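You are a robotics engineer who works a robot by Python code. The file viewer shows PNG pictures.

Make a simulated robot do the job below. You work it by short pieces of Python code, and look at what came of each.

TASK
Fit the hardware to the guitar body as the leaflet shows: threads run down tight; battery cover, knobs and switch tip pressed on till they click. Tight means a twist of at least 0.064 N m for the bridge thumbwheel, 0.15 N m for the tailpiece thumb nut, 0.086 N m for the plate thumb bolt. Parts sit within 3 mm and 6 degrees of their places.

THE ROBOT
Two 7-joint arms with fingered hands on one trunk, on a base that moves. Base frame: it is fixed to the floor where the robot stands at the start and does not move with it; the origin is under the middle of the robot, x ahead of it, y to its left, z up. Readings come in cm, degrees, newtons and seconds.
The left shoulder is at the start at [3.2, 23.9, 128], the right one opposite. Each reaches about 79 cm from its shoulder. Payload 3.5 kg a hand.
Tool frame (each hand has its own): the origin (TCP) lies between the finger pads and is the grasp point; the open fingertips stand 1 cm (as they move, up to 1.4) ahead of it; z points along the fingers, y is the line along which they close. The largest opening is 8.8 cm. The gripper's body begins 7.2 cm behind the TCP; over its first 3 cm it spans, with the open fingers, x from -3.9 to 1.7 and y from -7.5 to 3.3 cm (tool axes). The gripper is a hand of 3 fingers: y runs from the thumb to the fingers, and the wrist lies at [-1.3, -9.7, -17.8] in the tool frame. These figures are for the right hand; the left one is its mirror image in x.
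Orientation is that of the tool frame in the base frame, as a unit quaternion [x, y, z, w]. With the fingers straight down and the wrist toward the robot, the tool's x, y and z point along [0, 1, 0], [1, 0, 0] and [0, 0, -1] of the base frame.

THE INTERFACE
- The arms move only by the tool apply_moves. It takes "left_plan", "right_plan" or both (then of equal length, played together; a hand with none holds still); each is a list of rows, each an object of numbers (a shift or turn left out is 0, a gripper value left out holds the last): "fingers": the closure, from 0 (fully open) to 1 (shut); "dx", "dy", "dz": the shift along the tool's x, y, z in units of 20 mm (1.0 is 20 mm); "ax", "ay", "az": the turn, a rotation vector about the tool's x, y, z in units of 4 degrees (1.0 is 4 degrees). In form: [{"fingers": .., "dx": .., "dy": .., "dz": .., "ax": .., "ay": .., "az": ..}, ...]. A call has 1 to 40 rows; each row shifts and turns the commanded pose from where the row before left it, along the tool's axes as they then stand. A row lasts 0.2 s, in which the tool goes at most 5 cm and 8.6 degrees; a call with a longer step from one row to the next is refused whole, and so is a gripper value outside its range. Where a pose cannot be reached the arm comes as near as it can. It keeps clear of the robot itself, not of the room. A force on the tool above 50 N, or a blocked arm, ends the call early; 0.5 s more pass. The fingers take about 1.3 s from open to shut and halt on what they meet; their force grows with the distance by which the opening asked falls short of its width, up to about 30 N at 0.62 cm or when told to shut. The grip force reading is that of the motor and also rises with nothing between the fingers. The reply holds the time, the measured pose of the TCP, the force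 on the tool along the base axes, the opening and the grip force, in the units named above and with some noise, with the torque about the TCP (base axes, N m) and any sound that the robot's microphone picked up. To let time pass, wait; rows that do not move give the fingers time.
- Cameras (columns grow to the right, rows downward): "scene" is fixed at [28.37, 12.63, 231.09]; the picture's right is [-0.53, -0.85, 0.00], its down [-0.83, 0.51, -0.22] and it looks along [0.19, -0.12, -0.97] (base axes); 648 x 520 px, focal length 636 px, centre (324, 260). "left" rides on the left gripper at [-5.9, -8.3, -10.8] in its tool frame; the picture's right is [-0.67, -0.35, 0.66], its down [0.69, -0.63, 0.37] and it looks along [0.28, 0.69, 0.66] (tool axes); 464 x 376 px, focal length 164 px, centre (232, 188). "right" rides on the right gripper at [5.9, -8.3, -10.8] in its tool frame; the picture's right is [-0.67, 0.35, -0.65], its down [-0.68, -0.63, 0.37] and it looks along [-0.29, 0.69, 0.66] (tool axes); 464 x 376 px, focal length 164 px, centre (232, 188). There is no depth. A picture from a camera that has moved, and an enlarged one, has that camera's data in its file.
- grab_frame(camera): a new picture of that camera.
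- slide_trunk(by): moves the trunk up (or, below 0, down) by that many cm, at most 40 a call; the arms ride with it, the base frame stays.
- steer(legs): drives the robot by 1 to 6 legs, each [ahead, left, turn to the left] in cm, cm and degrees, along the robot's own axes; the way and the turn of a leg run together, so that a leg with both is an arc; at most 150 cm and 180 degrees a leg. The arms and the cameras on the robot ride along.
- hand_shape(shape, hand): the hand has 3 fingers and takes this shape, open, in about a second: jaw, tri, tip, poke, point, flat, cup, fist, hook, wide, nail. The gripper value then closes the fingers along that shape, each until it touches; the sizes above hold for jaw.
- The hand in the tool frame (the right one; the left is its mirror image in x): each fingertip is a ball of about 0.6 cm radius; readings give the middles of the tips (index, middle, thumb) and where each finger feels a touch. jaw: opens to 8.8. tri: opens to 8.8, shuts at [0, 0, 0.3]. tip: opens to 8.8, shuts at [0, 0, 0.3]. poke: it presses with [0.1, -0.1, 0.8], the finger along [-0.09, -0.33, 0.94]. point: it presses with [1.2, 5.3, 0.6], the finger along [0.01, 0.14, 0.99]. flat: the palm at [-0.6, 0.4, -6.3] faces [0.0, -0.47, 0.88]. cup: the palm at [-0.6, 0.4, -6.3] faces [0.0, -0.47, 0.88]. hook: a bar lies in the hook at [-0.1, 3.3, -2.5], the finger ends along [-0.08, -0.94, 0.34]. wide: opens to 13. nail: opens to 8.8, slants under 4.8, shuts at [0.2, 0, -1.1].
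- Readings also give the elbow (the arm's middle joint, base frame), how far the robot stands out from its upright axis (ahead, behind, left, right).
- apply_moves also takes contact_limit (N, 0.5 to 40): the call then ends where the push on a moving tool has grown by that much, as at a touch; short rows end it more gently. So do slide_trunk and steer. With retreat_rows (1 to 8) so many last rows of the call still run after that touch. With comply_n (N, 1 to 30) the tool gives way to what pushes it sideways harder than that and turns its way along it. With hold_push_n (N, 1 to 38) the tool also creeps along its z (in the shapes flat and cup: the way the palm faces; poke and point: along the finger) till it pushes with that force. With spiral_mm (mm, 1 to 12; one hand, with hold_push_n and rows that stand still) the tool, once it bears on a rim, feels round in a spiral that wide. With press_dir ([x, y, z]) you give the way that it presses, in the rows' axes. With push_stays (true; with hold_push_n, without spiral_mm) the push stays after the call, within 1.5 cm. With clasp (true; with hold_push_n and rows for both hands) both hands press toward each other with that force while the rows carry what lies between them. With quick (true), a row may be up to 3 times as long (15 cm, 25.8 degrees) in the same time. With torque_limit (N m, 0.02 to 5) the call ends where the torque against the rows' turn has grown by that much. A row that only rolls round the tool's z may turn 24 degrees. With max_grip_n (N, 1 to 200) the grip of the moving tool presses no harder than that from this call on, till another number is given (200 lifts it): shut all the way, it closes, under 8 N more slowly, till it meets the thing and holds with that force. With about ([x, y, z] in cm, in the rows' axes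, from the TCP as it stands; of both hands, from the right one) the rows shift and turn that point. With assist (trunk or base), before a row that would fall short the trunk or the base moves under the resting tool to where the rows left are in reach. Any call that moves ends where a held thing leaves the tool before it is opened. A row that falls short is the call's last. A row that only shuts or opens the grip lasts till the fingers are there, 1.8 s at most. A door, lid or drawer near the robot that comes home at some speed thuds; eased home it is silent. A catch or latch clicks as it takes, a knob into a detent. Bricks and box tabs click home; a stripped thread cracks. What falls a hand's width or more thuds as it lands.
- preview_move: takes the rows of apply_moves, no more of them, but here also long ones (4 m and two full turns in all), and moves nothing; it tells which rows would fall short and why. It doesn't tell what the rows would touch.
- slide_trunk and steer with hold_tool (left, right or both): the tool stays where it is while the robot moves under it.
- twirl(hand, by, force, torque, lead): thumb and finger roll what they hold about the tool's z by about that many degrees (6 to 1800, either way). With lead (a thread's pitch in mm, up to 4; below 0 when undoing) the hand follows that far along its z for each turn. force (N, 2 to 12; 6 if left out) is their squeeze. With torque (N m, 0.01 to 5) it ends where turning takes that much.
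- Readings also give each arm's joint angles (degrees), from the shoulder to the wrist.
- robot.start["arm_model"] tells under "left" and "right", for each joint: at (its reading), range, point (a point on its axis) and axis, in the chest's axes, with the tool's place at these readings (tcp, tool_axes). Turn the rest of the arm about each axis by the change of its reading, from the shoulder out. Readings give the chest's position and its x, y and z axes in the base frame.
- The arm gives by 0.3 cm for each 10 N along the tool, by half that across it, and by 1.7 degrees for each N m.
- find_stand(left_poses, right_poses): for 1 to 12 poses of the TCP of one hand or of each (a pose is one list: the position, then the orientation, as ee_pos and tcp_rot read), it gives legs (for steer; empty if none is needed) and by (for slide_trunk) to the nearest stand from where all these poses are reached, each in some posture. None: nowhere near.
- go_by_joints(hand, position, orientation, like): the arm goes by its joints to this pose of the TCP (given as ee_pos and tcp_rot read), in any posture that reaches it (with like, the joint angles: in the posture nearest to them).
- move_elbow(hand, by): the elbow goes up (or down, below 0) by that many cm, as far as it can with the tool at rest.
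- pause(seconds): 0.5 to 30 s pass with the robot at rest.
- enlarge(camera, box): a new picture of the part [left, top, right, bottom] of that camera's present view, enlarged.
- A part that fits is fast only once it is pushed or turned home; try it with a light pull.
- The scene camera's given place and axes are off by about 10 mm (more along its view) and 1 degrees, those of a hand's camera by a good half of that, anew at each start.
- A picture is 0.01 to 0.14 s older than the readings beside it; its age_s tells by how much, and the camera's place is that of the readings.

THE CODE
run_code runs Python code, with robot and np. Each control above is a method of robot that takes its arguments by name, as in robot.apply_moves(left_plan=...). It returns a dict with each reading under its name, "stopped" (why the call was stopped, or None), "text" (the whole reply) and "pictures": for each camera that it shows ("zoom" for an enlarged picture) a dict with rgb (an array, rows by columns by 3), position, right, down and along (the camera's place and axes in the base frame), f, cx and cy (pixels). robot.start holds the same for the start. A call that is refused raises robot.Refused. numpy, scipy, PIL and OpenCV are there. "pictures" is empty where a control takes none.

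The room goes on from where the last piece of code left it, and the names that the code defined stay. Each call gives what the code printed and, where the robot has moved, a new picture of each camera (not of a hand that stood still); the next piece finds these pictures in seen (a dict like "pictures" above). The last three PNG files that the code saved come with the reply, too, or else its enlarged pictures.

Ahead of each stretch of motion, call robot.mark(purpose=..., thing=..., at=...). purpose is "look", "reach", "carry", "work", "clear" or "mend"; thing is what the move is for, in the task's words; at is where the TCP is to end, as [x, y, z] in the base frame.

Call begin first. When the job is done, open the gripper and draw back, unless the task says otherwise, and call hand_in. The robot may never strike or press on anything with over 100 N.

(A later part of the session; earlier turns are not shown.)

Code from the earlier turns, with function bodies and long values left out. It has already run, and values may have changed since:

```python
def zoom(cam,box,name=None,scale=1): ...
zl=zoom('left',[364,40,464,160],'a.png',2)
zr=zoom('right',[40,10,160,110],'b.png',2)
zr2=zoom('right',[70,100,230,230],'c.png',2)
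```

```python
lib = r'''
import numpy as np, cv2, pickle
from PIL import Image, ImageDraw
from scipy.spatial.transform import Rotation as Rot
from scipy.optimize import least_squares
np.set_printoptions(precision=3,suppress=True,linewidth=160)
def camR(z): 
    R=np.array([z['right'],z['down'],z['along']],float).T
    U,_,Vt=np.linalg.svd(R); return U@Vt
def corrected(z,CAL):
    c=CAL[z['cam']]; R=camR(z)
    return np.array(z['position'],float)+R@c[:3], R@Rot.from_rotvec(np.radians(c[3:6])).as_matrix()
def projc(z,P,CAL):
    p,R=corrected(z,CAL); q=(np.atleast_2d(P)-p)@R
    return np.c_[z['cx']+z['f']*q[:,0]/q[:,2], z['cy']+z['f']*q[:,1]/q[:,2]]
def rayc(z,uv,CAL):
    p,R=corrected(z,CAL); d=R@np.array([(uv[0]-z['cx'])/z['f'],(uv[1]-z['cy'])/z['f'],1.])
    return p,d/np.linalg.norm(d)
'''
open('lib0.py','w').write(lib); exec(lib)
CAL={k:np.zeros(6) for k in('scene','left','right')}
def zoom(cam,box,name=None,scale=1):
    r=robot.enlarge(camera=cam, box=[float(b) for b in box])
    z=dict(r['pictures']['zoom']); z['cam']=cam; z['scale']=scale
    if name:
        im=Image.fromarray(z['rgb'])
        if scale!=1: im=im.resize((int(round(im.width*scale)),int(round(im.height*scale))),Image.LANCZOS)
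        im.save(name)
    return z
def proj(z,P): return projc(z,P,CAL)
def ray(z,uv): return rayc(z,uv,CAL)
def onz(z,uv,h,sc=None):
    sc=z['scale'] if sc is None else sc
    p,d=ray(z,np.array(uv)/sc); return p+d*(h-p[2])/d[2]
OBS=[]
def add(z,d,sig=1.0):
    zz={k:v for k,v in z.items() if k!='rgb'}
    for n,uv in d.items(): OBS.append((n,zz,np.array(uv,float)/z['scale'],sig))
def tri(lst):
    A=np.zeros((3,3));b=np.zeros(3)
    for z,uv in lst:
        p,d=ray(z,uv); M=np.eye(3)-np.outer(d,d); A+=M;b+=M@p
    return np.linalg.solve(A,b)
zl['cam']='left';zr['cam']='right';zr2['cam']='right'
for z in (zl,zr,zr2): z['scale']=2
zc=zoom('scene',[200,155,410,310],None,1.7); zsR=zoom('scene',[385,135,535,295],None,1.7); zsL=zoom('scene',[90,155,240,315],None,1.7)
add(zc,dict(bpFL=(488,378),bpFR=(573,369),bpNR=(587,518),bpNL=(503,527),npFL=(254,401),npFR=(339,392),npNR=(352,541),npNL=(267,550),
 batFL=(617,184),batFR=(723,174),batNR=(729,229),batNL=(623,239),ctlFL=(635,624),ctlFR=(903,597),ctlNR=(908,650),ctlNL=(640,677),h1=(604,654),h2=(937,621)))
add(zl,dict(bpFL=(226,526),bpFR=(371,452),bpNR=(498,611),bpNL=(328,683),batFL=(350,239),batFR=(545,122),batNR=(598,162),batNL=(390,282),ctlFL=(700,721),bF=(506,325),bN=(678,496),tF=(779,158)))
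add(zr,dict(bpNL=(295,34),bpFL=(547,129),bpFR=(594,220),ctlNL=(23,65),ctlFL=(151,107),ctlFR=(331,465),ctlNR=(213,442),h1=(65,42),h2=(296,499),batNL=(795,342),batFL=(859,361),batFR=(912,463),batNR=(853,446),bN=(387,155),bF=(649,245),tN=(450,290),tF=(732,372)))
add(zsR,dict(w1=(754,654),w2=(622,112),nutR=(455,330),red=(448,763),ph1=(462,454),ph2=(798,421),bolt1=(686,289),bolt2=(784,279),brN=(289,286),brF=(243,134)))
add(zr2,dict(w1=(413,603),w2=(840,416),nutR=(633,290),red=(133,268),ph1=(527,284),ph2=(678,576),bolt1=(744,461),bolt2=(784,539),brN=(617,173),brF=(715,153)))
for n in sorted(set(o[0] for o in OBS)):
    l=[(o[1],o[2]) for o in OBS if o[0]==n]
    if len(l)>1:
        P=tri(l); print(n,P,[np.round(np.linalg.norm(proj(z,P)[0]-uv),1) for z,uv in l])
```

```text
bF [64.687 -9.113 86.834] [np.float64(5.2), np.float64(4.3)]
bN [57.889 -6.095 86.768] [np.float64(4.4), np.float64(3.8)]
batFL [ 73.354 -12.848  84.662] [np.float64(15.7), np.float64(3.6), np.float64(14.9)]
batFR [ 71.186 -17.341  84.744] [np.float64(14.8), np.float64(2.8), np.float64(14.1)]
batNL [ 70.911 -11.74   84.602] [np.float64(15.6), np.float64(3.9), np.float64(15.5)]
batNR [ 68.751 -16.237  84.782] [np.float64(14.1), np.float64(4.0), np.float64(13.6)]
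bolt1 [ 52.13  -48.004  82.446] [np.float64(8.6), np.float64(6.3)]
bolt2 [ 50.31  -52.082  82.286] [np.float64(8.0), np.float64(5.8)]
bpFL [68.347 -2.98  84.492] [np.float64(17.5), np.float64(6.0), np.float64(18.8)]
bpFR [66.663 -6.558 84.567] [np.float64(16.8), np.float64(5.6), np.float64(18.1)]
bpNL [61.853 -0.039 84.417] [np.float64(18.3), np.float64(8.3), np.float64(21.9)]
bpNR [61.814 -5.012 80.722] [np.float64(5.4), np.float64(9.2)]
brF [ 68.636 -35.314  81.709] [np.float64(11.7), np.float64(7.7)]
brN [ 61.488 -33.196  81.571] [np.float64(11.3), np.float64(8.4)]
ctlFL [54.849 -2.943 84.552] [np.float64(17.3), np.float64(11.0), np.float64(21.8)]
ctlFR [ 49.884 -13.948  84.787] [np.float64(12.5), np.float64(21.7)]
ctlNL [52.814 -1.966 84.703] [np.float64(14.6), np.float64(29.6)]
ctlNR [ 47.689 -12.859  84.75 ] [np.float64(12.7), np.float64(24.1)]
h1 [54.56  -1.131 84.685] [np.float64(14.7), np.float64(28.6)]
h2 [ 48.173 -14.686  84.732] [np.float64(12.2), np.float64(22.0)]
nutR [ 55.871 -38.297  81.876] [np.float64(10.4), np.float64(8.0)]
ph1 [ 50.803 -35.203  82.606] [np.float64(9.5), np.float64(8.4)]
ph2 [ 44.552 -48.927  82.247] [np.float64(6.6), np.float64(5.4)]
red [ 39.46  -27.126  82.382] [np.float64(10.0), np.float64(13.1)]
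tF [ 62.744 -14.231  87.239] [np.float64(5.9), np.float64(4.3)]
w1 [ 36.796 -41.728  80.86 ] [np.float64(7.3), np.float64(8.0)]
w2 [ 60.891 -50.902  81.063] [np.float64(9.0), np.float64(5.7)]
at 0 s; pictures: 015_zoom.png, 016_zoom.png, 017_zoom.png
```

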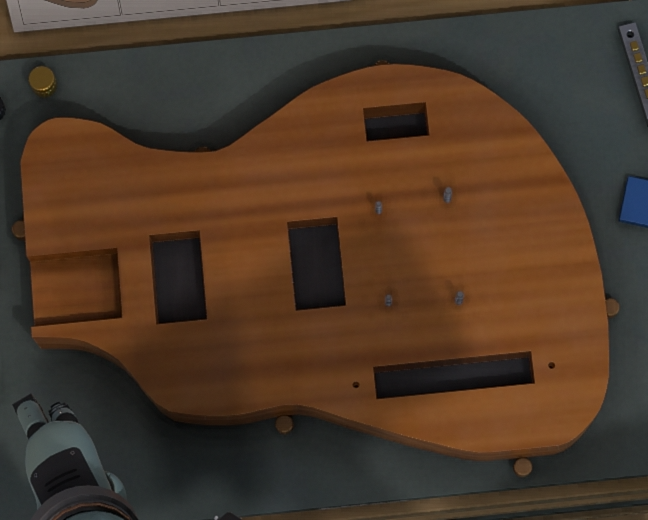

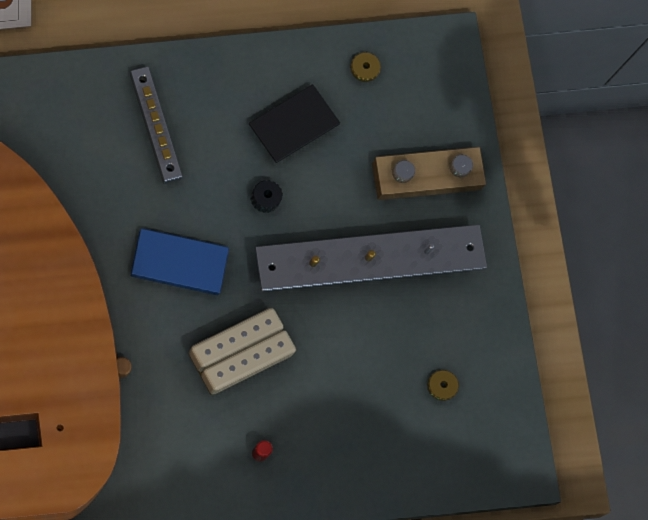

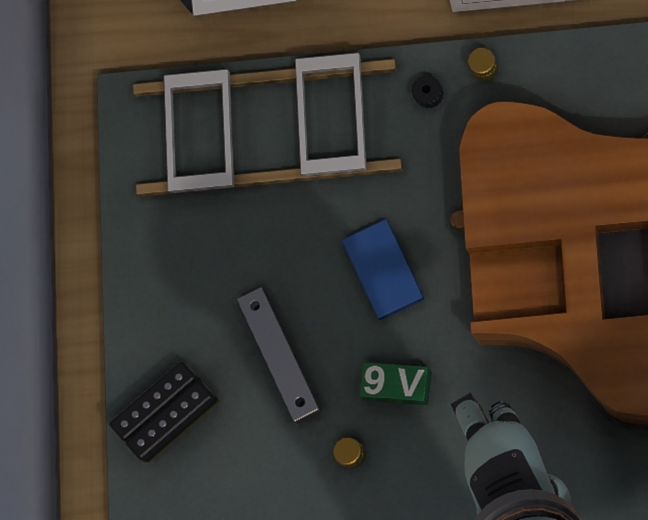

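```python
def tiny(): Image.new('RGB',(8,8)).save('t.png')
PLANE={'top':['bpFL','bpFR','bpNR','bpNL','npFL','npFR','npNR','npNL','batFL','batFR','batNR','batNL','ctlFL','ctlFR','ctlNR','ctlNL','h1','h2']}
KNOWN={}   # name -> (xyz, sigma xyz)
PTS={}
from scipy.sparse import lil_matrix
def BA(verbose=True,ztop=None,pose_sig=(0.03,0.04)):
    global CAL,ZTOP
    names=[n for n in sorted(set(o[0] for o in OBS)) if sum(o[0]==n for o in OBS)>1 or n in PLANE['top'] or n in KNOWN]
    obs=[o for o in OBS if o[0] in names]
    vk=lambda z:(z['cam'],tuple(np.round(z['position'],3)),tuple(np.round(z['along'],4)))
    views=sorted(set(vk(o[1]) for o in obs if o[1]['cam']!='scene'))
    P0=[]
    for n in names:
        l=[(o[1],o[2]) for o in obs if o[0]==n]
        P0.append(PTS[n] if n in PTS else (tri(l) if len(l)>1 else (KNOWN[n][0] if n in KNOWN else onz(l[0][0],l[0][1],84.7,1))))
    cams=['scene','left','right']; nv=len(views)
    x0=np.r_[np.concatenate([CAL[c] for c in cams]),84.7,np.zeros(6*nv),np.array(P0).ravel()]
    sg={'scene':np.array([1,1,1.5,.8,.8,.8]),'left':np.array([.5,.5,.7,.5,.5,.5]),'right':np.array([.5,.5,.7,.5,.5,.5])}
    idx={n:i for i,n in enumerate(names)}
    oi=np.array([idx[o[0]] for o in obs]); oc=np.array([cams.index(o[1]['cam']) for o in obs]); ov=np.array([views.index(vk(o[1])) if o[1]['cam']!='scene' else nv for o in obs])
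    oR=np.array([camR(o[1]) for o in obs]); op=np.array([o[1]['position'] for o in obs],float); of=np.array([o[1]['f'] for o in obs]); occ=np.array([[o[1]['cx'],o[1]['cy']] for o in obs]); ouv=np.array([o[2] for o in obs]); osg=np.array([o[3] for o in obs])
    pl=[idx[n] for n in PLANE['top'] if n in idx]
    def pix(x):
        C=x[:18].reshape(3,6); V=np.r_[x[19:19+6*nv].reshape(-1,6),np.zeros((1,6))]; P=x[19+6*nv:].reshape(-1,3)
        c=C[oc]+V[ov]; q=np.einsum('nji,nj->ni',oR,P[oi]-op)-c[:,:3]
        q=Rot.from_rotvec(np.radians(c[:,3:])).inv().apply(q)
        return occ+of[:,None]*q[:,:2]/q[:,2:]-ouv
    def res(x):
        P=x[19+6*nv:].reshape(-1,3)
        r=[(pix(x)/osg[:,None]).ravel(), x[:18]/np.concatenate([sg[c] for c in cams]), (P[pl,2]-x[18])/0.01, (x[19:19+6*nv].reshape(-1,6)/np.repeat(pose_sig,3)).ravel()]
        if ztop is not None: r.append([(x[18]-ztop[0])/ztop[1]])
        for n,(k,s) in KNOWN.items():
            if n in idx: r.append((P[idx[n]]-k)/s)
        return np.concatenate(r)
    s=least_squares(res,x0,loss='soft_l1',f_scale=2.0); x=s.x
    CAL={c:x[6*i:6*i+6].copy() for i,c in enumerate(cams)}; ZTOP=x[18]
    for n in names: PTS[n]=x[19+6*nv:].reshape(-1,3)[idx[n]].copy()
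    cov=np.linalg.pinv(s.jac.T@s.jac); sd=np.sqrt(np.diag(cov))
    e=np.linalg.norm(pix(x),axis=1)
    if verbose:
        for i,c in enumerate(cams): print(c,CAL[c],'+-',sd[6*i:6*i+6])
        print('ztop',ZTOP,sd[18],'rms',np.sqrt((e**2).mean()),'worst',[(obs[i][0],obs[i][1]['cam'],round(e[i],1)) for i in np.argsort(-e)[:5]])
    return {n:sd[19+6*nv:].reshape(-1,3)[idx[n]] for n in names}
sd=BA()
U=PTS['ctlNR']-PTS['ctlNL']+PTS['ctlFR']-PTS['ctlFL']; U[2]=0; U/=np.linalg.norm(U); V=np.cross([0,0,1],U)
print(U,V,np.degrees(np.arctan2(V[1],V[0])))
def B(P): P=np.asarray(P); return np.array([P@U,P@V,P[2]])
for n in PTS: print(n,PTS[n],B(PTS[n]),sd[n])
zs=dict(robot.start['pictures']['scene']); zs['cam']='scene'; zs['scale']=1
for n,uv,h in [('benchNL',(84,339),80),('benchNR',(547,293),80),('benchFR',(508,59),80),('benchFL',(80,99),80),('leafL',(204,158),80),('leafR',(370,143),80),('base1',(410,368),30),('base2',(322,430),30)]:
    P=onz(zs,uv,h); print(n,P,B(P))
```

```text
scene [ 0.037  0.54  -0.664 -0.63  -0.147 -1.215] +- [0.827 0.886 1.121 0.361 0.332 0.335]
left [ 0.301 -0.007  0.348  0.185 -0.247  0.43 ] +- [0.433 0.405 0.565 0.342 0.394 0.35 ]
right [ 0.154 -0.22  -0.244 -0.03  -0.366  0.388] +- [0.418 0.461 0.516 0.255 0.226 0.263]
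ztop 85.08571780214073 0.6521643756858839 rms 0.3724744403431789 worst [('batNR', 'right', np.float64(1.3)), ('bF', 'right', np.float64(0.7)), ('ctlFL', 'scene', np.float64(0.7)), ('bpNL', 'left', np.float64(0.7)), ('ph2', 'right', np.float64(0.6))]
[-0.419 -0.908  0.   ] [ 0.908 -0.419  0.   ] -24.77450440066506
bF [64.559 -8.722 87.15 ] [-19.135  62.272  87.15 ] [0.62  0.416 0.634]
bN [57.838 -5.641 87.142] [-19.115  54.879  87.142] [0.571 0.406 0.632]
batFL [ 72.442 -11.916  85.086] [-19.537  70.768  85.086] [0.69  0.436 0.652]
batFR [ 70.359 -16.384  85.086] [-14.608  70.749  85.086] [0.672 0.433 0.652]
batNL [ 70.016 -10.814  85.085] [-19.521  68.103  85.085] [0.669 0.43  0.652]
batNR [ 67.96  -15.306  85.087] [-14.581  68.12   85.087] [0.652 0.427 0.652]
bolt1 [ 51.44  -47.066  82.878] [21.179 66.428 82.878] [0.589 0.528 0.712]
bolt2 [ 49.629 -51.11   82.792] [25.609 66.479 82.792] [0.591 0.558 0.725]
bpFL [67.408 -2.156 85.086] [-26.29   62.108  85.086] [0.651 0.436 0.652]
bpFR [65.796 -5.689 85.086] [-22.406  62.125  85.086] [0.635 0.424 0.652]
bpNL [60.999  0.738 85.085] [-26.231  55.076  85.085] [0.602 0.431 0.652]
bpNR [59.409 -2.763 85.086] [-22.387  55.099  85.086] [0.587 0.417 0.652]
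brF [ 67.895 -34.307  81.868] [ 2.698 76.022 81.868] [0.677 0.485 0.701]
brN [ 60.741 -32.259  81.817] [ 3.836 68.668 81.817] [0.621 0.457 0.698]
ctlFL [54.187 -2.128 85.085] [-20.774  50.091  85.085] [0.553 0.41  0.652]
ctlFR [ 49.097 -13.103  85.086] [-8.677 50.069 85.086] [0.522 0.385 0.652]
ctlNL [51.91  -1.078 85.086] [-20.774  47.584  85.086] [0.544 0.412 0.652]
ctlNR [ 46.882 -12.027  85.086] [-8.725 47.607 85.086] [0.51  0.383 0.652]
h1 [53.646 -0.249 85.085] [-22.254  48.813  85.085] [0.555 0.417 0.652]
h2 [ 47.377 -13.876  85.086] [-7.254 48.832 85.086] [0.512 0.383 0.652]
npFL [71.848  7.556 85.086] [-36.969  62.069  85.086] [0.699 0.489 0.652]
npFR [70.259  4.017 85.086] [-33.089  62.109  85.086] [0.682 0.47  0.652]
npNL [65.471 10.428 85.086] [-36.904  55.076  85.086] [0.651 0.489 0.652]
npNR [63.893  6.926 85.086] [-33.063  55.111  85.086] [0.634 0.468 0.652]
nutR [ 55.155 -37.398  82.2  ] [10.844 65.75  82.2  ] [0.592 0.472 0.701]
ph1 [ 50.088 -34.358  82.955] [10.207 59.876 82.955] [0.554 0.446 0.69 ]
ph2 [ 43.867 -48.     82.854] [25.2   59.944 82.854] [0.557 0.529 0.732]
red [ 38.765 -26.384  82.721] [ 7.711 46.254 82.721] [0.488 0.402 0.684]
tF [ 62.674 -13.789  87.448] [-13.744  62.684  87.448] [0.606 0.411 0.63 ]
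w1 [ 36.162 -40.959  81.383] [22.036 49.997 81.383] [0.511 0.475 0.747]
w2 [ 60.207 -49.874  81.341] [20.055 75.566 81.341] [0.653 0.566 0.726]
benchNL [68.57  54.635 80.   ] [-78.341  39.364  80.   ]
benchNR [ 21.911 -46.423  80.   ] [32.968 39.348 80.   ]
benchFR [ 78.248 -73.137  80.   ] [ 33.616 101.694  80.   ]
benchFL [124.783  28.495  80.   ] [-78.163 101.357  80.   ]
leafL [94.334  8.565 80.   ] [-47.307  82.063  80.   ]
leafR [ 76.528 -29.703  80.   ] [-5.1   81.932 80.   ]
base1 [ 22.172 -15.459  30.   ] [ 4.745 26.61  30.   ]
base2 [19.977 17.764 30.   ] [-24.5    10.695  30.   ]
at 0 s; pictures: none, as the robot has not moved
```

```python
for n,uv,h in [('wallL1',(166,365),0),('wallL2',(171,515),0),('back',(560,168),0),('back',(640,160),0)]:
    P=onz(zs,uv,h); print(n,P,B(P))
for n,z,uv,h in [('ring1FL',zsL,(279,128),83),('ring1FR',zsL,(388,119),83),('ring1NR',zsL,(396,315),83),('ring1NL',zsL,(286,324),83),
 ('ring2FL',zsL,(502,100),83),('ring2FR',zsL,(611,90),83),('ring2NR',zsL,(622,287),83),('ring2NL',zsL,(512,296),83),
 ('nutL',zsL,(724,152),82.2),('knobF',zsL,(818,103),82.5),('knobN',zsL,(590,768),82.5),('tpF',zsL,(433,519),82),('tpN',zsL,(510,684),82),
 ('bat',zsL,(669,650),82.5),('foamL1',zsL,(582,409),81.5),('foamL2',zsL,(656,372),81.5),('foamL3',zsL,(718,506),81.5),('foamL4',zsL,(645,542),81.5),
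 ('pb1',zsL,(187,720),82.8),('pb2',zsL,(308,615),82.8),('pb3',zsL,(365,680),82.8),('pb4',zsL,(245,785),82.8),
 ('foamR1',zsR,(240,389),81.5),('foamR2',zsR,(389,421),81.5),('foamR3',zsR,(374,498),81.5),('foamR4',zsR,(225,466),81.5),
 ('pc1',zsR,(323,591),82.8),('pc2',zsR,(466,522),82.8),('pc3',zsR,(505,595),82.8),('pc4',zsR,(361,668),82.8),
 ('cov1',zsR,(425,210),81.7),('cov2',zsR,(531,143),81.7),('cov3',zsR,(577,208),81.7),('cov4',zsR,(471,275),81.7),
 ('pl1',zsR,(435,419),82.9),('pl2',zsR,(815,383),82.9),('pl3',zsR,(827,455),82.9),('pl4',zsR,(446,492),82.9)]:
    print(n,B(onz(z,uv,h)))
zoom('left',[200,140,290,240],'a.png',2.2)
zoom('right',[150,115,230,180],'b.png',2.2)
zoom('right',[150,150,230,215],'c.png',2.2)
```

```text
wallL1 [66.75  55.332  0.   ] [-78.211  37.42    0.   ]
wallL2 [20.798 77.286  0.   ] [-78.889 -13.502   0.   ]
back [  56.403 -109.948    0.   ] [76.193 97.285  0.   ]
back [  43.411 -138.491    0.   ] [107.554  97.45    0.   ]
ring1FL [-68.716  77.716  83.   ]
ring1FR [-63.878  77.659  83.   ]
ring1NR [-63.861  68.53   83.   ]
ring1NL [-68.683  68.597  83.   ]
ring2FL [-58.791  78.05   83.   ]
ring2FR [-53.935  78.04   83.   ]
ring2NR [-53.913  68.829  83.   ]
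ring2NL [-58.751  68.896  83.   ]
nutL [-49.226  74.93   82.2  ]
knobF [-44.86   76.707  82.5  ]
knobN [-56.475  47.621  82.5  ]
tpF [-62.871  59.407  82.   ]
tpN [-59.848  51.735  82.   ]
bat [-52.828  52.441  82.5  ]
foamL1 [-56.264  63.883  81.5  ]
foamL2 [-52.924  65.253  81.5  ]
foamL3 [-50.541  58.886  81.5  ]
foamL4 [-53.812  57.583  81.5  ]
pb1 [-73.509  51.368  82.8  ]
pb2 [-68.199  55.464  82.8  ]
pb3 [-65.851  52.359  82.8  ]
pb4 [-71.113  48.295  82.8  ]
foamR1 [ 1.1   64.212 81.5  ]
foamR2 [ 7.508 62.082 81.5  ]
foamR3 [ 6.366 58.631 81.5  ]
foamR4 [-0.012 60.743 81.5  ]
pc1 [ 3.329 54.348 82.8  ]
pc2 [ 9.974 56.814 82.8  ]
pc3 [11.205 53.382 82.8  ]
pc4 [ 4.518 50.77  82.8  ]
cov1 [10.419 71.67  81.7  ]
cov2 [15.63  74.364 81.7  ]
cov3 [17.245 71.086 81.7  ]
cov4 [12.048 68.417 81.7  ]
pl1 [ 9.249 61.578 82.9  ]
pl2 [26.188 61.555 82.9  ]
pl3 [26.18  58.235 82.9  ]
pl4 [ 9.269 58.225 82.9  ]
at 0 s; pictures: a.png, b.png, c.png
```

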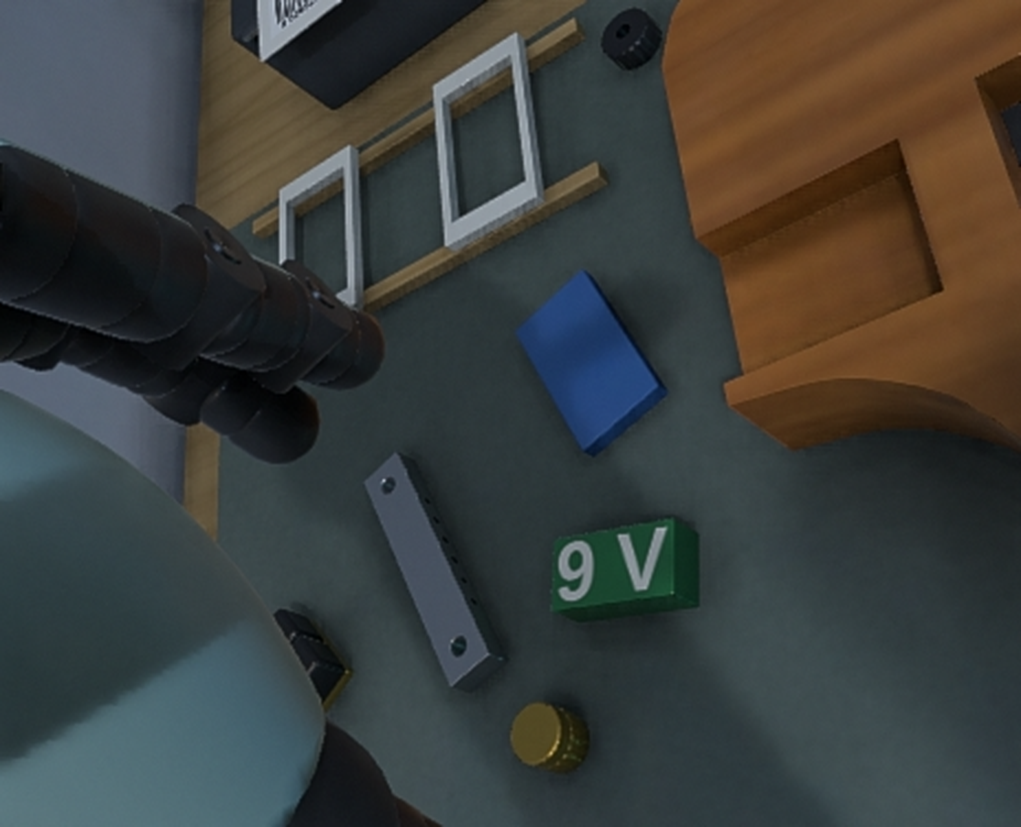

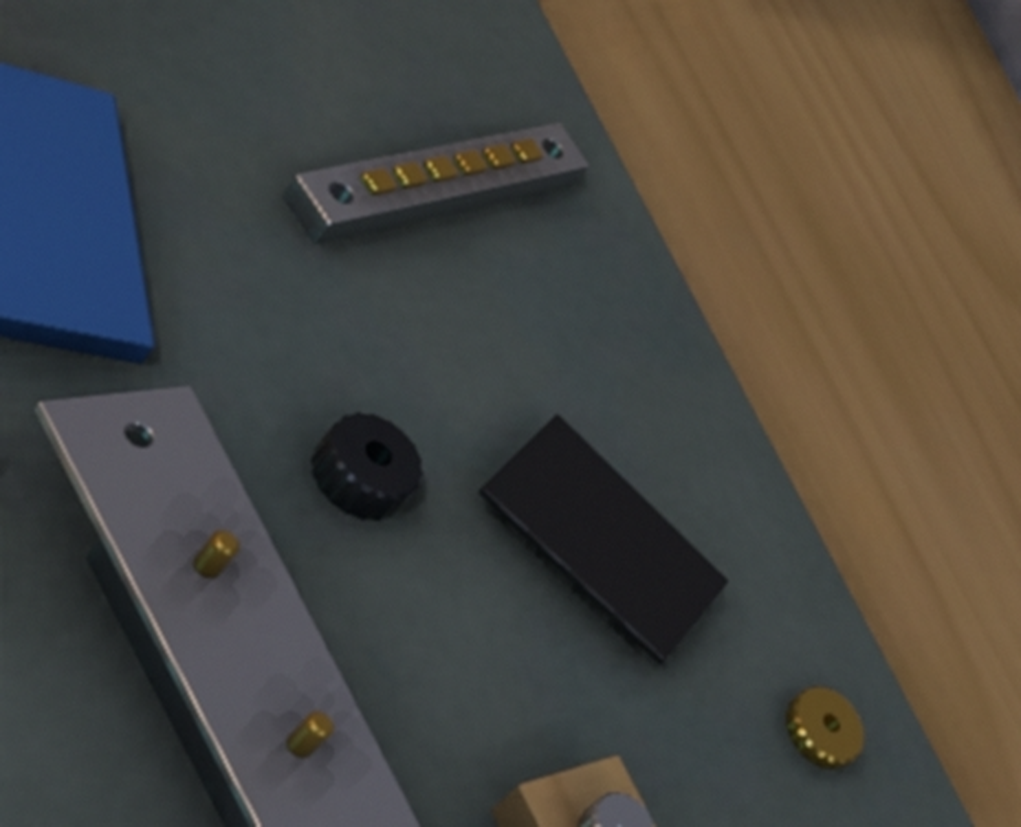

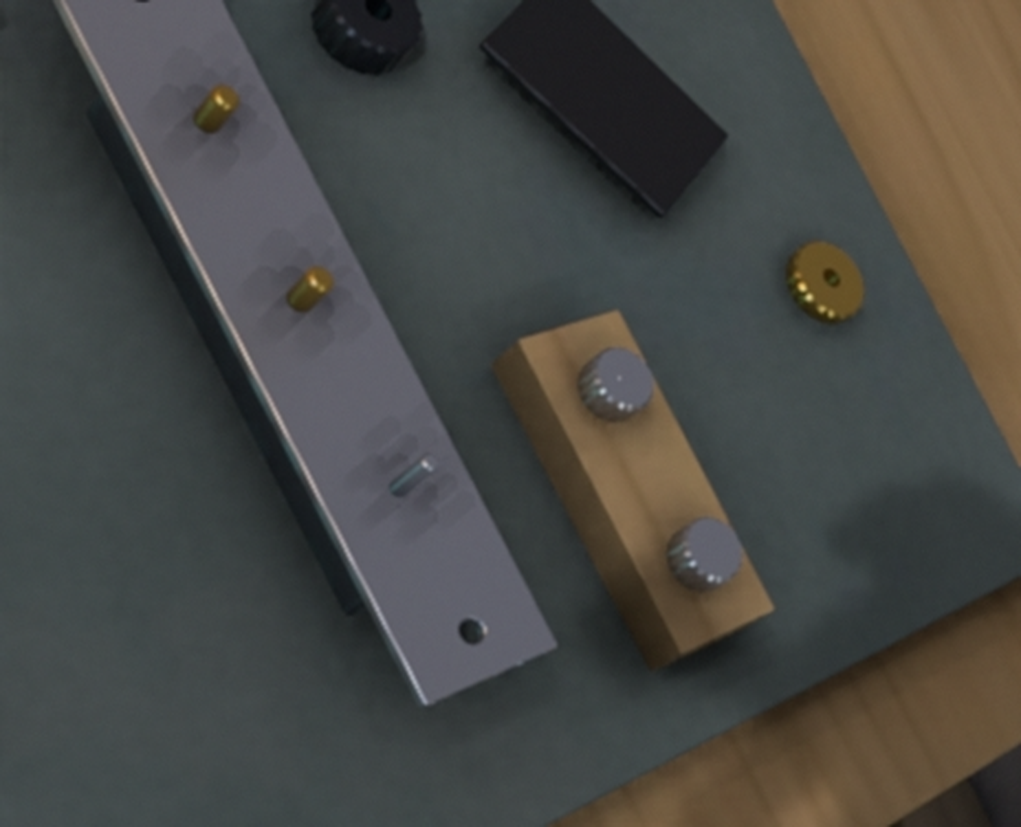

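```python
AM=robot.start['arm_model']
def fk(hand,q,full=False):
    m=AM[hand]; R=np.eye(3); t=np.zeros(3); pts=[];axs=[]
    for i in range(7):
        a=np.array(m['axis'][i]); a=a/np.linalg.norm(a); p=np.array(m['point'][i])
        pts.append(R@p+t); axs.append(R@a)
        Ri=Rot.from_rotvec(a*np.radians(q[i]-m['at'][i])).as_matrix()
        t=R@(p-Ri@p)+t; R=R@Ri
    P=R@np.array(m['tcp'])+t; Rt=R@np.array(m['tool_axes']).T
    return (P,Rt,np.array(pts),np.array(axs)) if full else (P,Rt)
def ik(hand,P,Rt,q0,it=80):
    rg=np.array(AM[hand]['range']); q=np.array(q0,float)
    for k in range(it):
        p,R,pts,axs=fk(hand,q,True)
        e=np.r_[P-p,20*Rot.from_matrix(Rt@R.T).as_rotvec()]
        if np.linalg.norm(e)<0.03: return q,True
        J=np.r_[np.cross(axs,p-pts).T,20*axs.T]
        w=np.ones(7)
        for _ in range(2):
            Jw=J*w; dq=w*(Jw.T@np.linalg.solve(Jw@Jw.T+1.0*np.eye(6),e))
            bad=((q+np.degrees(dq)<rg[:,0]+3)&(dq<0))|((q+np.degrees(dq)>rg[:,1]-3)&(dq>0))
            if not bad.any(): break
            w[bad]=0.05
        dq=np.degrees(dq); dq*=min(1,15/np.abs(dq).max()); q=np.clip(q+dq,rg[:,0]+2,rg[:,1]-2)
    return q,False
def Rz(a): return Rot.from_euler('z',a,degrees=True).as_matrix()
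R0=np.array([[0,1,0],[1,0,0],[0,0,-1.]]).T
def yawrange(hand,P,start=None):
    s=(40 if hand=='right' else -40) if start is None else start
    q0=np.array(AM['left']['at']) if hand=='left' else np.array(AM['left']['at'])*np.array([1,1,1,1,1,1,1])
    q,ok=ik(hand,P,Rz(s)@R0,q0,300)
    if not ok: return None
    out=[]
    for sg in(-1,1):
        qq=q.copy(); a=s
        while abs(a)<300:
            q2,ok=ik(hand,P,Rz(a+sg*6)@R0,qq,40)
            if not ok: break
            a+=sg*6; qq=q2
        out.append(a)
    return out
tg={'right':dict(w1=(22,50,81),w2=(20,75.6,81),bridge=(3.3,72.3,81),plate=(17.7,60,83),bolt2=(25.6,66.5,83),bF=(-19,62.3,86),np=(-35,58.6,86),bat=(-17,69.4,86),ctl=(-14.7,48.8,86)),
 'left':dict(pb=(-69.7,51.9,82),ring1=(-66.3,73.1,83),knobF=(-44.9,76.7,82),tp=(-61.4,55.6,81),tF=(-13.7,62.7,87),bat=(-17,69.4,86),kn=(-11,48.8,87),np=(-35,58.6,86))}
for su,sv,sz in [(-20,8,118),(-20,12,118),(-20,12,127),(-20,12,110)]:
    print('stand',su,sv,sz)
    for h in tg:
        print(h,{n:yawrange(h,np.array([p[1]-sv+1.8,-(p[0]-su),p[2]-sz])) for n,p in tg[h].items()})
```

```text
stand -20 8 118
right {'w1': [-176, 250], 'w2': None, 'bridge': [-56, 46], 'plate': [-140, 94], 'bolt2': None, 'bF': [-74, 106], 'np': [-26, 94], 'bat': [-44, 70], 'ctl': [-68, 304]}
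left {'pb': [-100, 170], 'ring1': None, 'knobF': None, 'tp': [-112, 158], 'tF': [-94, 50], 'bat': [-58, 26], 'kn': [-172, 44], 'np': [-166, 104]}
stand -20 12 118
right {'w1': [-188, 256], 'w2': None, 'bridge': [-80, 70], 'plate': [-158, 142], 'bolt2': [-116, 58], 'bF': [-80, 136], 'np': [-38, 112], 'bat': [-68, 94], 'ctl': [-62, 304]}
left {'pb': [-238, 182], 'ring1': None, 'knobF': [-40, 62], 'tp': [-250, 170], 'tF': [-118, 68], 'bat': [-82, 44], 'kn': [-304, 38], 'np': [-298, 92]}
stand -20 12 127
right {'w1': [-176, 250], 'w2': None, 'bridge': [-56, 40], 'plate': [-146, 94], 'bolt2': None, 'bF': [-74, 112], 'np': [-20, 94], 'bat': [-50, 76], 'ctl': [-80, 304]}
left {'pb': [-88, 170], 'ring1': None, 'knobF': None, 'tp': [-106, 158], 'tF': [-100, 50], 'bat': [-64, 26], 'kn': [-172, 50], 'np': [-280, 110]}
stand -20 12 110
right {'w1': [-188, 268], 'w2': None, 'bridge': [-98, 82], 'plate': [-164, 148], 'bolt2': [-128, 70], 'bF': [-62, 148], 'np': [-50, 124], 'bat': [-74, 106], 'ctl': [-38, 196]}
left {'pb': [-136, 188], 'ring1': None, 'knobF': [-58, 74], 'tp': [-268, 176], 'tF': [-124, 62], 'bat': [-94, 56], 'kn': [-190, 14], 'np': [-160, 74]}
at 0 s; pictures: none, as the robot has not moved
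```

```python
HEAD=np.degrees(np.arctan2(V[1],V[0]))
def W(b): return b[0]*U+b[1]*V+np.array([0,0,b[2]])
def RW(psi): return Rz(HEAD+psi)@R0
def pose(b,psi): return [float(x) for x in np.r_[W(b),Rot.from_matrix(RW(psi)).as_quat()]]
def fs(L,R):
    kw={}
    if L: kw['left_poses']=[pose(*x) for x in L]
    if R: kw['right_poses']=[pose(*x) for x in R]
    r=robot.find_stand(**kw); print(r['text'])
    return r
Rr=[((22,50,81),0),((20,75.6,81),-20),((3.3,72.3,81),95),((-19,62.3,86),0),((-19,58.6,86),90)]
Ll=[((-69.7,51.9,82),37),((-66.3,73.1,83),0),((-13.7,62.7,87),-30),((-13.7,58.6,87),-90),((-17,69.4,86),0)]
r=fs(None,Rr); print({k:v for k,v in r.items() if k not in('text','pictures')}); fs(Ll,None); fs(Ll,Rr)
zoom('scene',[280,330,560,520],'a.png',1.3)
```

```text
legs: [[7.5, 7.5, 0.0], [0.0, 0.0, 15.0]]
by: -30.0
{'stopped': None, 'legs': [[7.5, 7.5, 0.0], [0.0, 0.0, 15.0]], 'by': -30.0}
legs: [[15.0, 15.0, 0.0], [0.0, 0.0, -30.0]]
by: -30.0
legs: [[15.0, 7.5, 0.0], [0.0, 0.0, -30.0]]
by: -30.0
at 0 s; pictures: scene, a.png
```

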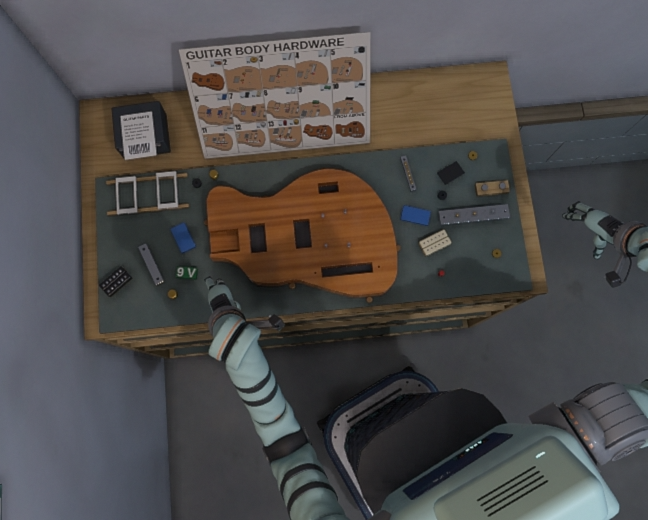

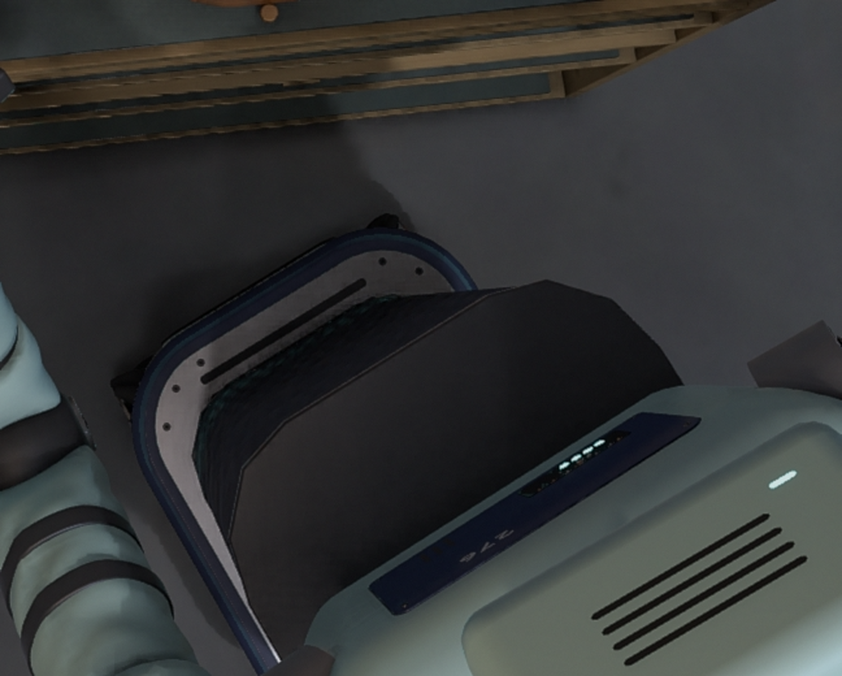

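```python
za=zoom('scene',[280,330,560,520],None,1.3); tiny()
for n,uv,hs in [('wheelR',(388,215),(0,10,20)),('wheelL',(112,382),(0,10,20)),('front',(250,280),(10,20,30)),('benchfoot',(560,98),(0,10)),('skirt',(545,281),(60,80,100))]:
    for h in hs: P=onz(za,uv,h); print(n,h,P,B(P))
tgt=W((-19,9,0)); print(tgt)
```

```text
wheelR 0 [ 21.896 -19.603   0.   ] [ 8.624 28.095  0.   ]
wheelR 10 [ 22.15  -18.198  10.   ] [ 7.241 27.737 10.   ]
wheelR 20 [ 22.404 -16.792  20.   ] [ 5.858 27.378 20.   ]
wheelL 0 [21.942 18.59   0.   ] [-26.074  12.133   0.   ]
wheelL 10 [22.194 18.347 10.   ] [-25.959  12.463  10.   ]
wheelL 20 [22.446 18.103 20.   ] [-25.843  12.794  20.   ]
front 10 [23.928 -0.822 10.   ] [-9.281 22.071 10.   ]
front 20 [24.102 -0.2   20.   ] [-9.918 21.968 20.   ]
front 30 [24.276  0.421 30.   ] [-10.555  21.865  30.   ]
benchfoot 0 [ 23.175 -44.995   0.   ] [31.143 39.897  0.   ]
benchfoot 10 [ 23.374 -42.493  10.   ] [28.788 39.029 10.   ]
skirt 60 [ 11.561 -20.017  60.   ] [13.33  18.885 60.   ]
skirt 80 [ 13.45  -16.174  80.   ] [ 9.049 18.99  80.   ]
skirt 100 [ 15.34  -12.332 100.   ] [  4.769  19.096 100.   ]
[16.134 13.48   0.   ]
at 0 s; pictures: t.png
```

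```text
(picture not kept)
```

```python
S=robot.start
def show(r,keys=None):
    global S
    S=r
    print(r['text'] if keys is None else {k:r.get(k) for k in keys})
robot.mark(purpose='reach',thing='bridge thumbwheel',at=[28.5,-47.9,108.6])
r=robot.slide_trunk(by=-18,hold_tool='both'); show(r)
```

```text
time_s: 2.0
left_ee_pos: [52.43, 19.61, 108.49]
left_tcp_rot: [0.707, 0.707, 0.001, 0.0]
left_contact_force: [0.2, 0.3, 0.0]
left_wrist_torque: [-0.03, 0.0, 0.03]
left_gripper_width: 8.78
left_finger_force: 0.1
left_shape: jaw
left_fingertips: [[-0.44, 4.89, 0.14], [0.87, 4.97, 0.32], [-0.01, -4.96, 0.14]]
left_joint angles: [60.1, -11.8, 25.3, 112.2, 51.1, -164.5, 57.0]
left_elbow: [28.63, 14.08, 102.38]
left hand out of reach, approached as far as the arm can: row 1
right_ee_pos: [28.56, -47.97, 108.83]
right_tcp_rot: [0.706, 0.708, 0.0, -0.001]
right_contact_force: [-0.6, 0.7, 0.0]
right_wrist_torque: [-0.04, 0.02, 0.06]
right_gripper_width: 8.76
right_finger_force: 0.0
right_shape: jaw
right_fingertips: [[0.41, 4.89, 0.22], [-0.94, 4.94, 0.16], [-0.02, -5.04, 0.15]]
right_joint angles: [-26.7, 65.4, 62.9, 128.7, 119.0, -107.2, 45.8]
right_elbow: [-4.71, -52.08, 110.24]
trunk travel left (down, up): [-26.2, 19.3]
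robot x, y, heading: [0.14, -0.26, 0.2]
stands out: [58.8, 23.0, 31.5, 58.6]
chest position: [0.09, -0.2, 118.72]
chest axes: [[0.9949, 0.0001, -0.1006], [0.0, 1.0, 0.0015], [0.1006, -0.0015, 0.9949]]
at 2 s; pictures: scene
```

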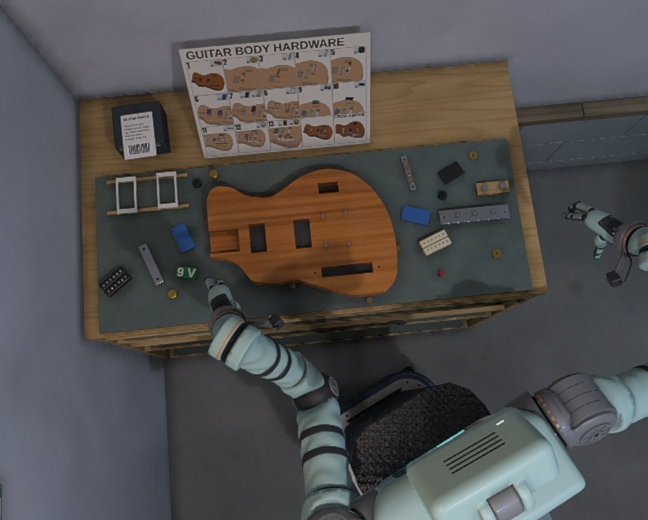

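```python
def chestpt(p,su,sv,d,turn=0):
    x=-1.84+0.215*d; pitch=1.8+0.45*d
    Rc=Rz(turn)@Rot.from_euler('y',pitch,degrees=True).as_matrix()
    c=Rz(turn)@np.array([x,0,127.57-d])
    return Rc.T@(np.array([p[1]-sv,-(p[0]-su),p[2]])-c),Rc
def yawrange2(hand,p,su,sv,d,turn=0):
    P,Rc=chestpt(p,su,sv,d,turn)
    for s in ([10,-20,40] if hand=='right' else [-10,20,-40]):
        q,ok=ik(hand,P,Rc.T@Rz(s)@R0,np.array(AM['left']['at']),200)
        if ok: break
    if not ok: return None
    out=[]
    for sg in(-1,1):
        qq=q.copy(); a=s
        while abs(a)<200:
            q2,ok=ik(hand,P,Rc.T@Rz(a+sg*8)@R0,qq,30)
            if not ok: break
            a+=sg*8; qq=q2
        out.append(a)
    return out
for su,sv,d in [(-21,11.5,9),(-21,11.5,15),(-21,11.5,21),(-12,11.5,15),(-28,11.5,15)]:
    print('stand',su,sv,d)
    for h in tg: print(h,{n:yawrange2(h,p,su,sv,d) for n,p in tg[h].items()})
```

```text
stand -21 11.5 9
right {'w1': [-190, 202], 'w2': [-70, 26], 'bridge': [-94, 74], 'plate': [-166, 202], 'bolt2': [-126, 58], 'bF': [-78, 146], 'np': [-46, 122], 'bat': [-78, 106], 'ctl': [-62, 202]}
left {'pb': [-202, 182], 'ring1': [-34, 86], 'knobF': [-50, 70], 'tp': [-202, 174], 'tF': [-122, 70], 'bat': [-90, 46], 'kn': [-202, 30], 'np': [-202, 86]}
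stand -21 11.5 15
right {'w1': [-198, 202], 'w2': [-94, 42], 'bridge': [-110, 98], 'plate': [-166, 202], 'bolt2': [-142, 74], 'bF': [-62, 202], 'np': [-46, 138], 'bat': [-94, 122], 'ctl': [-46, 202]}
left {'pb': [-202, 190], 'ring1': [-50, 110], 'knobF': [-74, 86], 'tp': [-202, 182], 'tF': [-138, 54], 'bat': [-106, 62], 'kn': [-202, 14], 'np': [-178, 70]}
stand -21 11.5 21
right {'w1': [-198, 130], 'w2': [-110, 58], 'bridge': [-126, 114], 'plate': [-174, 122], 'bolt2': [-158, 90], 'bF': [-38, 162], 'np': [-22, 154], 'bat': [-70, 138], 'ctl': [24, 176]}
left {'pb': [-106, 198], 'ring1': [-58, 118], 'knobF': [-82, 102], 'tp': [-130, 182], 'tF': [-154, 30], 'bat': [-122, 78], 'kn': [-184, -16], 'np': [-154, 46]}
stand -12 11.5 15
right {'w1': [-142, 202], 'w2': [-94, 66], 'bridge': [-102, 98], 'plate': [-166, 202], 'bolt2': [-150, 114], 'bF': [-54, 138], 'np': [-14, 106], 'bat': [-62, 106], 'ctl': [-30, 202]}
left {'pb': [-202, 182], 'ring1': [-18, 94], 'knobF': [-58, 94], 'tp': [-202, 182], 'tF': [-178, 54], 'bat': [-122, 94], 'kn': [-202, 22], 'np': [-202, 94]}
stand -28 11.5 15
right {'w1': [-198, 202], 'w2': [-86, 26], 'bridge': [-118, 82], 'plate': [-174, 202], 'bolt2': [-126, 50], 'bF': [-70, 178], 'np': [-38, 170], 'bat': [-110, 130], 'ctl': [-54, 202]}
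left {'pb': [-202, 190], 'ring1': [-66, 110], 'knobF': [-74, 78], 'tp': [-202, 174], 'tF': [-114, 46], 'bat': [-90, 38], 'kn': [-186, 14], 'np': [-186, 54]}
at 2 s; pictures: none, as the robot has not moved
```

```python
tgt=W((-21,11.2,0))[:2]-np.array([0.14,-0.26]); th=np.radians(HEAD-0.2)
d=(Rz(-0.2-np.degrees(th)/2)[:2,:2]@tgt)/(np.sin(th/2)/(th/2))
robot.mark(purpose='reach',thing='bridge thumbwheel',at=[float(x) for x in W((27,40,102))])
r=robot.steer(legs=[[float(d[0]),float(d[1]),float(np.degrees(th))]]); show(r)
print(B(np.r_[r['robot x, y, heading'][:2],0]))
```

```text
time_s: 4.4
left_ee_pos: [74.63, 10.67, 108.28]
left_tcp_rot: [0.841, 0.541, 0.0, -0.001]
left_contact_force: [0.7, 0.7, 0.1]
left_wrist_torque: [-0.01, 0.0, -0.01]
left_gripper_width: 8.78
left_finger_force: 0.0
left_shape: jaw
left_fingertips: [[-0.44, 4.89, 0.14], [0.87, 4.97, 0.32], [-0.01, -4.96, 0.14]]
left_joint angles: [60.0, -11.8, 25.1, 112.2, 51.1, -164.4, 57.0]
left_elbow: [50.79, 15.12, 102.0]
right_ee_pos: [24.9, -41.06, 108.73]
right_tcp_rot: [0.841, 0.542, 0.0, -0.001]
right_contact_force: [-0.4, 0.3, 0.3]
right_wrist_torque: [-0.01, 0.0, 0.01]
right_gripper_width: 8.76
right_finger_force: 0.1
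right_shape: jaw
right_fingertips: [[0.41, 4.89, 0.22], [-0.94, 4.94, 0.16], [-0.02, -5.04, 0.15]]
right_joint angles: [-26.7, 65.3, 62.8, 128.7, 119.0, -107.2, 45.7]
right_elbow: [-7.13, -30.83, 110.34]
trunk travel left (down, up): [-26.2, 19.2]
robot x, y, heading: [19.03, 14.53, -24.5]
stands out: [58.8, 25.6, 31.5, 58.5]
chest position: [18.99, 14.13, 118.63]
chest axes: [[0.9054, -0.4124, -0.101], [0.4147, 0.91, 0.0012], [0.0914, -0.0429, 0.9949]]
[-21.167  11.19    0.   ]
at 4 s; pictures: scene, right, left
```

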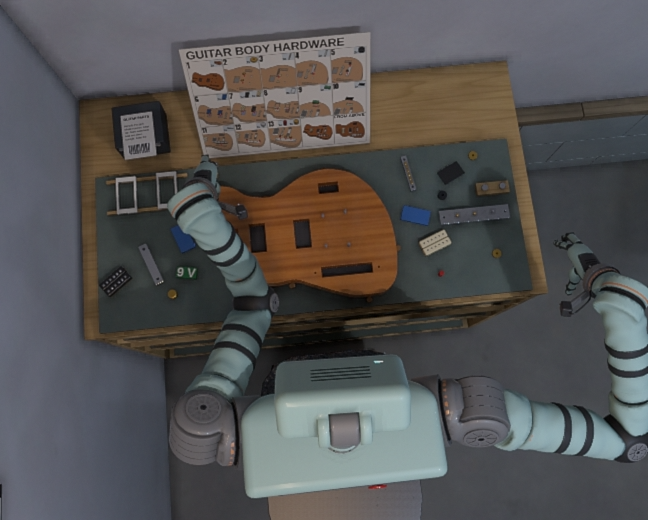

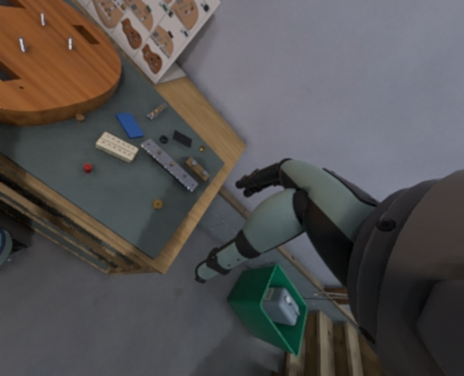

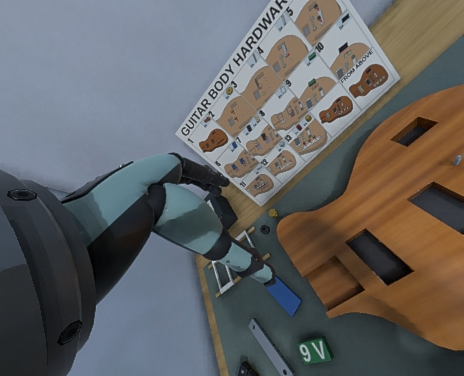

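```python
from scipy.ndimage import map_coordinates, gaussian_filter
SIZE={'scene':(648,520),'left':(464,376),'right':(464,376)}
def frame(cam):
    r=robot.grab_frame(camera=cam); z=dict(r['pictures'][cam]); z['cam']=cam; z['scale']=1; return z
def zoomat(zf,P,name=None,scale=1,margin=8,minw=None):
    cam=zf['cam']; uv=proj(zf,P); w,h=SIZE[cam]
    lo=uv.min(0)-margin; hi=uv.max(0)+margin; c=(lo+hi)/2
    bw=max(hi[0]-lo[0],(hi[1]-lo[1])*w/h,minw or w/6); bw=min(bw,w); bh=bw*h/w
    l=np.clip(c[0]-bw/2,0,w-bw); t=np.clip(c[1]-bh/2,0,h-bh)
    return zoom(cam,[l,t,l+bw,t+bh],name,scale)
def samp(img,uv):
    return np.stack([map_coordinates(img[...,c],[uv[...,1]-.5,uv[...,0]-.5],order=1,mode='nearest') for c in range(3)],-1)
def fitedge(img,a,b,rng=8,lo=.12,hi=.88,sign=0):
    a=np.array(a);b=np.array(b); L=np.linalg.norm(b-a); t=(b-a)/L; n=np.array([-t[1],t[0]])
    s=np.linspace(lo,hi,40); base=a+s[:,None]*(b-a)
    H,Wd=img.shape[:2]; ok=(base[:,0]>3)&(base[:,0]<Wd-3)&(base[:,1]>3)&(base[:,1]<H-3)
    if ok.sum()<12: return None
    s=s[ok];base=base[ok]
    def sc(d0,d1):
        d=(d0[...,None]*(1-s)+d1[...,None]*s)[...,None]*n
        g=samp(img,base+d+n)-samp(img,base+d-n)
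        if sign: return np.clip(sign*g.sum(-1),-40,60).mean(-1)
        return np.minimum(np.linalg.norm(g,axis=-1),60).mean(-1)
    g=np.arange(-rng,rng+.1,1.); D0,D1=np.meshgrid(g,g); v=sc(D0,D1); i=np.unravel_index(v.argmax(),v.shape); d0,d1=D0[i],D1[i]
    g=np.arange(-1.5,1.51,.15); D0,D1=np.meshgrid(g+d0,g+d1); v=sc(D0,D1); i=np.unravel_index(v.argmax(),v.shape)
    return a+D0[i]*n,b+D1[i]*n,v[i]
def isect(l1,l2):
    h=lambda l:np.cross(np.r_[l[0],1],np.r_[l[1],1]); x=np.cross(h(l1),h(l2)); return x[:2]/x[2]
def fitquad(z,uv,rng=8,inside=0):
    # inside=-1: darker inside, +1 brighter inside
    img=gaussian_filter(z['rgb'].astype(float),(1,1,0)); uv=np.array(uv,float); c=uv.mean(0); Ls=[]
    for i in range(4):
        a,b=uv[i],uv[(i+1)%4]; t=b-a; n=np.array([-t[1],t[0]]); Ls.append(fitedge(img,a,b,rng,sign=inside*np.sign(n@(c-a))))
    out=[isect(Ls[i-1],Ls[i]) if Ls[i] is not None and Ls[i-1] is not None else None for i in range(4)]
    return out,[None if l is None else round(l[2],1) for l in Ls]
def draw(z,pts=(),polys=(),sc=1.0,gain=1.0):
    im=Image.fromarray(np.clip(z['rgb']*gain,0,255).astype('uint8')); im=im.resize((int(im.width*sc),int(im.height*sc)),Image.LANCZOS); d=ImageDraw.Draw(im)
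    for i,pl in enumerate(polys): d.line([tuple(np.array(p)*sc) for p in list(pl)+[pl[0]]],fill=[(0,255,0),(255,0,255),(0,255,255),(255,255,0)][i%4],width=1)
    for p in pts:
        if p is None: continue
        x,y=np.array(p)*sc; d.line([x-5,y,x+5,y],fill=(255,0,0)); d.line([x,y-5,x,y+5],fill=(255,0,0))
    return im
def sheet(ims,name='a.png',cols=3):
    w=max(i.width for i in ims); h=max(i.height for i in ims); rows=(len(ims)+cols-1)//cols
    o=Image.new('RGB',(w*min(cols,len(ims)),h*rows))
    for k,i in enumerate(ims): o.paste(i,(w*(k%cols),h*(k//cols)))
    o.save(name)
CN=['FL','FR','NR','NL']
def pockets(cam,which=('np','bp','bat','ctl'),rng=8,sig=0.6,commit=True):
    zf=frame(cam); ims=[]; res=[]
    for k in which:
        P=np.array([PTS[k+c] for c in CN]); uv=proj(zf,P); w,h=SIZE[cam]
        if not((uv[:,0]>0)&(uv[:,0]<w)&(uv[:,1]>0)&(uv[:,1]<h)).sum()>=2: continue
        z=zoomat(zf,P); uv=proj(z,P); out,scs=fitquad(z,uv,rng,-1)
        d={k+c:o for c,o in zip(CN,out) if o is not None and 0<o[0]<w and 0<o[1]<h}
        print(cam,k,scs,[None if o is None else np.round(o-u,1).tolist() for o,u in zip(out,uv)])
        if commit: add(z,d,sig)
        res.append((z,d)); ims.append(draw(z,list(d.values()),sc=380/w))
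    return ims,res
OBS=[o for o in OBS if not(o[1]['cam']=='scene' and o[0] in PLANE['top'] and o[0] not in('h1','h2'))]
ims=[];RES=[]
for cam in('scene','left','right'):
    i,rs=pockets(cam,rng=9,commit=False); ims+=i; RES+=rs
sheet(ims,'a.png',4)
```

```text
scene np [np.float64(48.5), np.float64(60.0), np.float64(60.0), np.float64(33.3)] [[-0.2, -1.2], [-0.4, -0.3], [1.4, 1.0], [-1.3, 3.2]]
scene bp [np.float64(56.7), np.float64(60.0), np.float64(60.0), np.float64(60.0)] [[-0.7, -0.5], [-0.5, -0.2], [1.7, -0.5], [0.2, 3.1]]
scene bat [np.float64(59.5), np.float64(60.0), np.float64(60.0), np.float64(59.9)] [[-0.1, 0.3], [-0.3, -0.9], [1.7, 1.8], [0.9, 3.5]]
scene ctl [np.float64(57.9), np.float64(60.0), np.float64(60.0), np.float64(60.0)] [[-1.5, 1.0], [-0.5, -0.2], [3.3, -0.5], [0.9, 3.1]]
left np [np.float64(50.7), np.float64(1.4), np.float64(60.0), np.float64(0.7)] [[1.6, -2.9], [4.3, -2.9], [8.4, -2.6], [3.5, 2.9]]
left bp [np.float64(60.0), np.float64(8.6), None, np.float64(0.9)] [[-8.3, 6.1], [-5.5, 2.5], None, None]
left bat [np.float64(60.0), np.float64(2.5), np.float64(60.0), np.float64(0.4)] [[1.8, -0.4], [5.2, -6.9], [2.5, 2.7], [10.3, -1.1]]
right bat [np.float64(59.9), np.float64(59.4), np.float64(60.0), np.float64(59.8)] [[7.5, 3.8], [6.9, 3.7], [4.7, 4.3], [3.8, 3.1]]
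right ctl [None, np.float64(60.0), None, None] [None, None, None, None]
at 4 s; pictures: a.png
```

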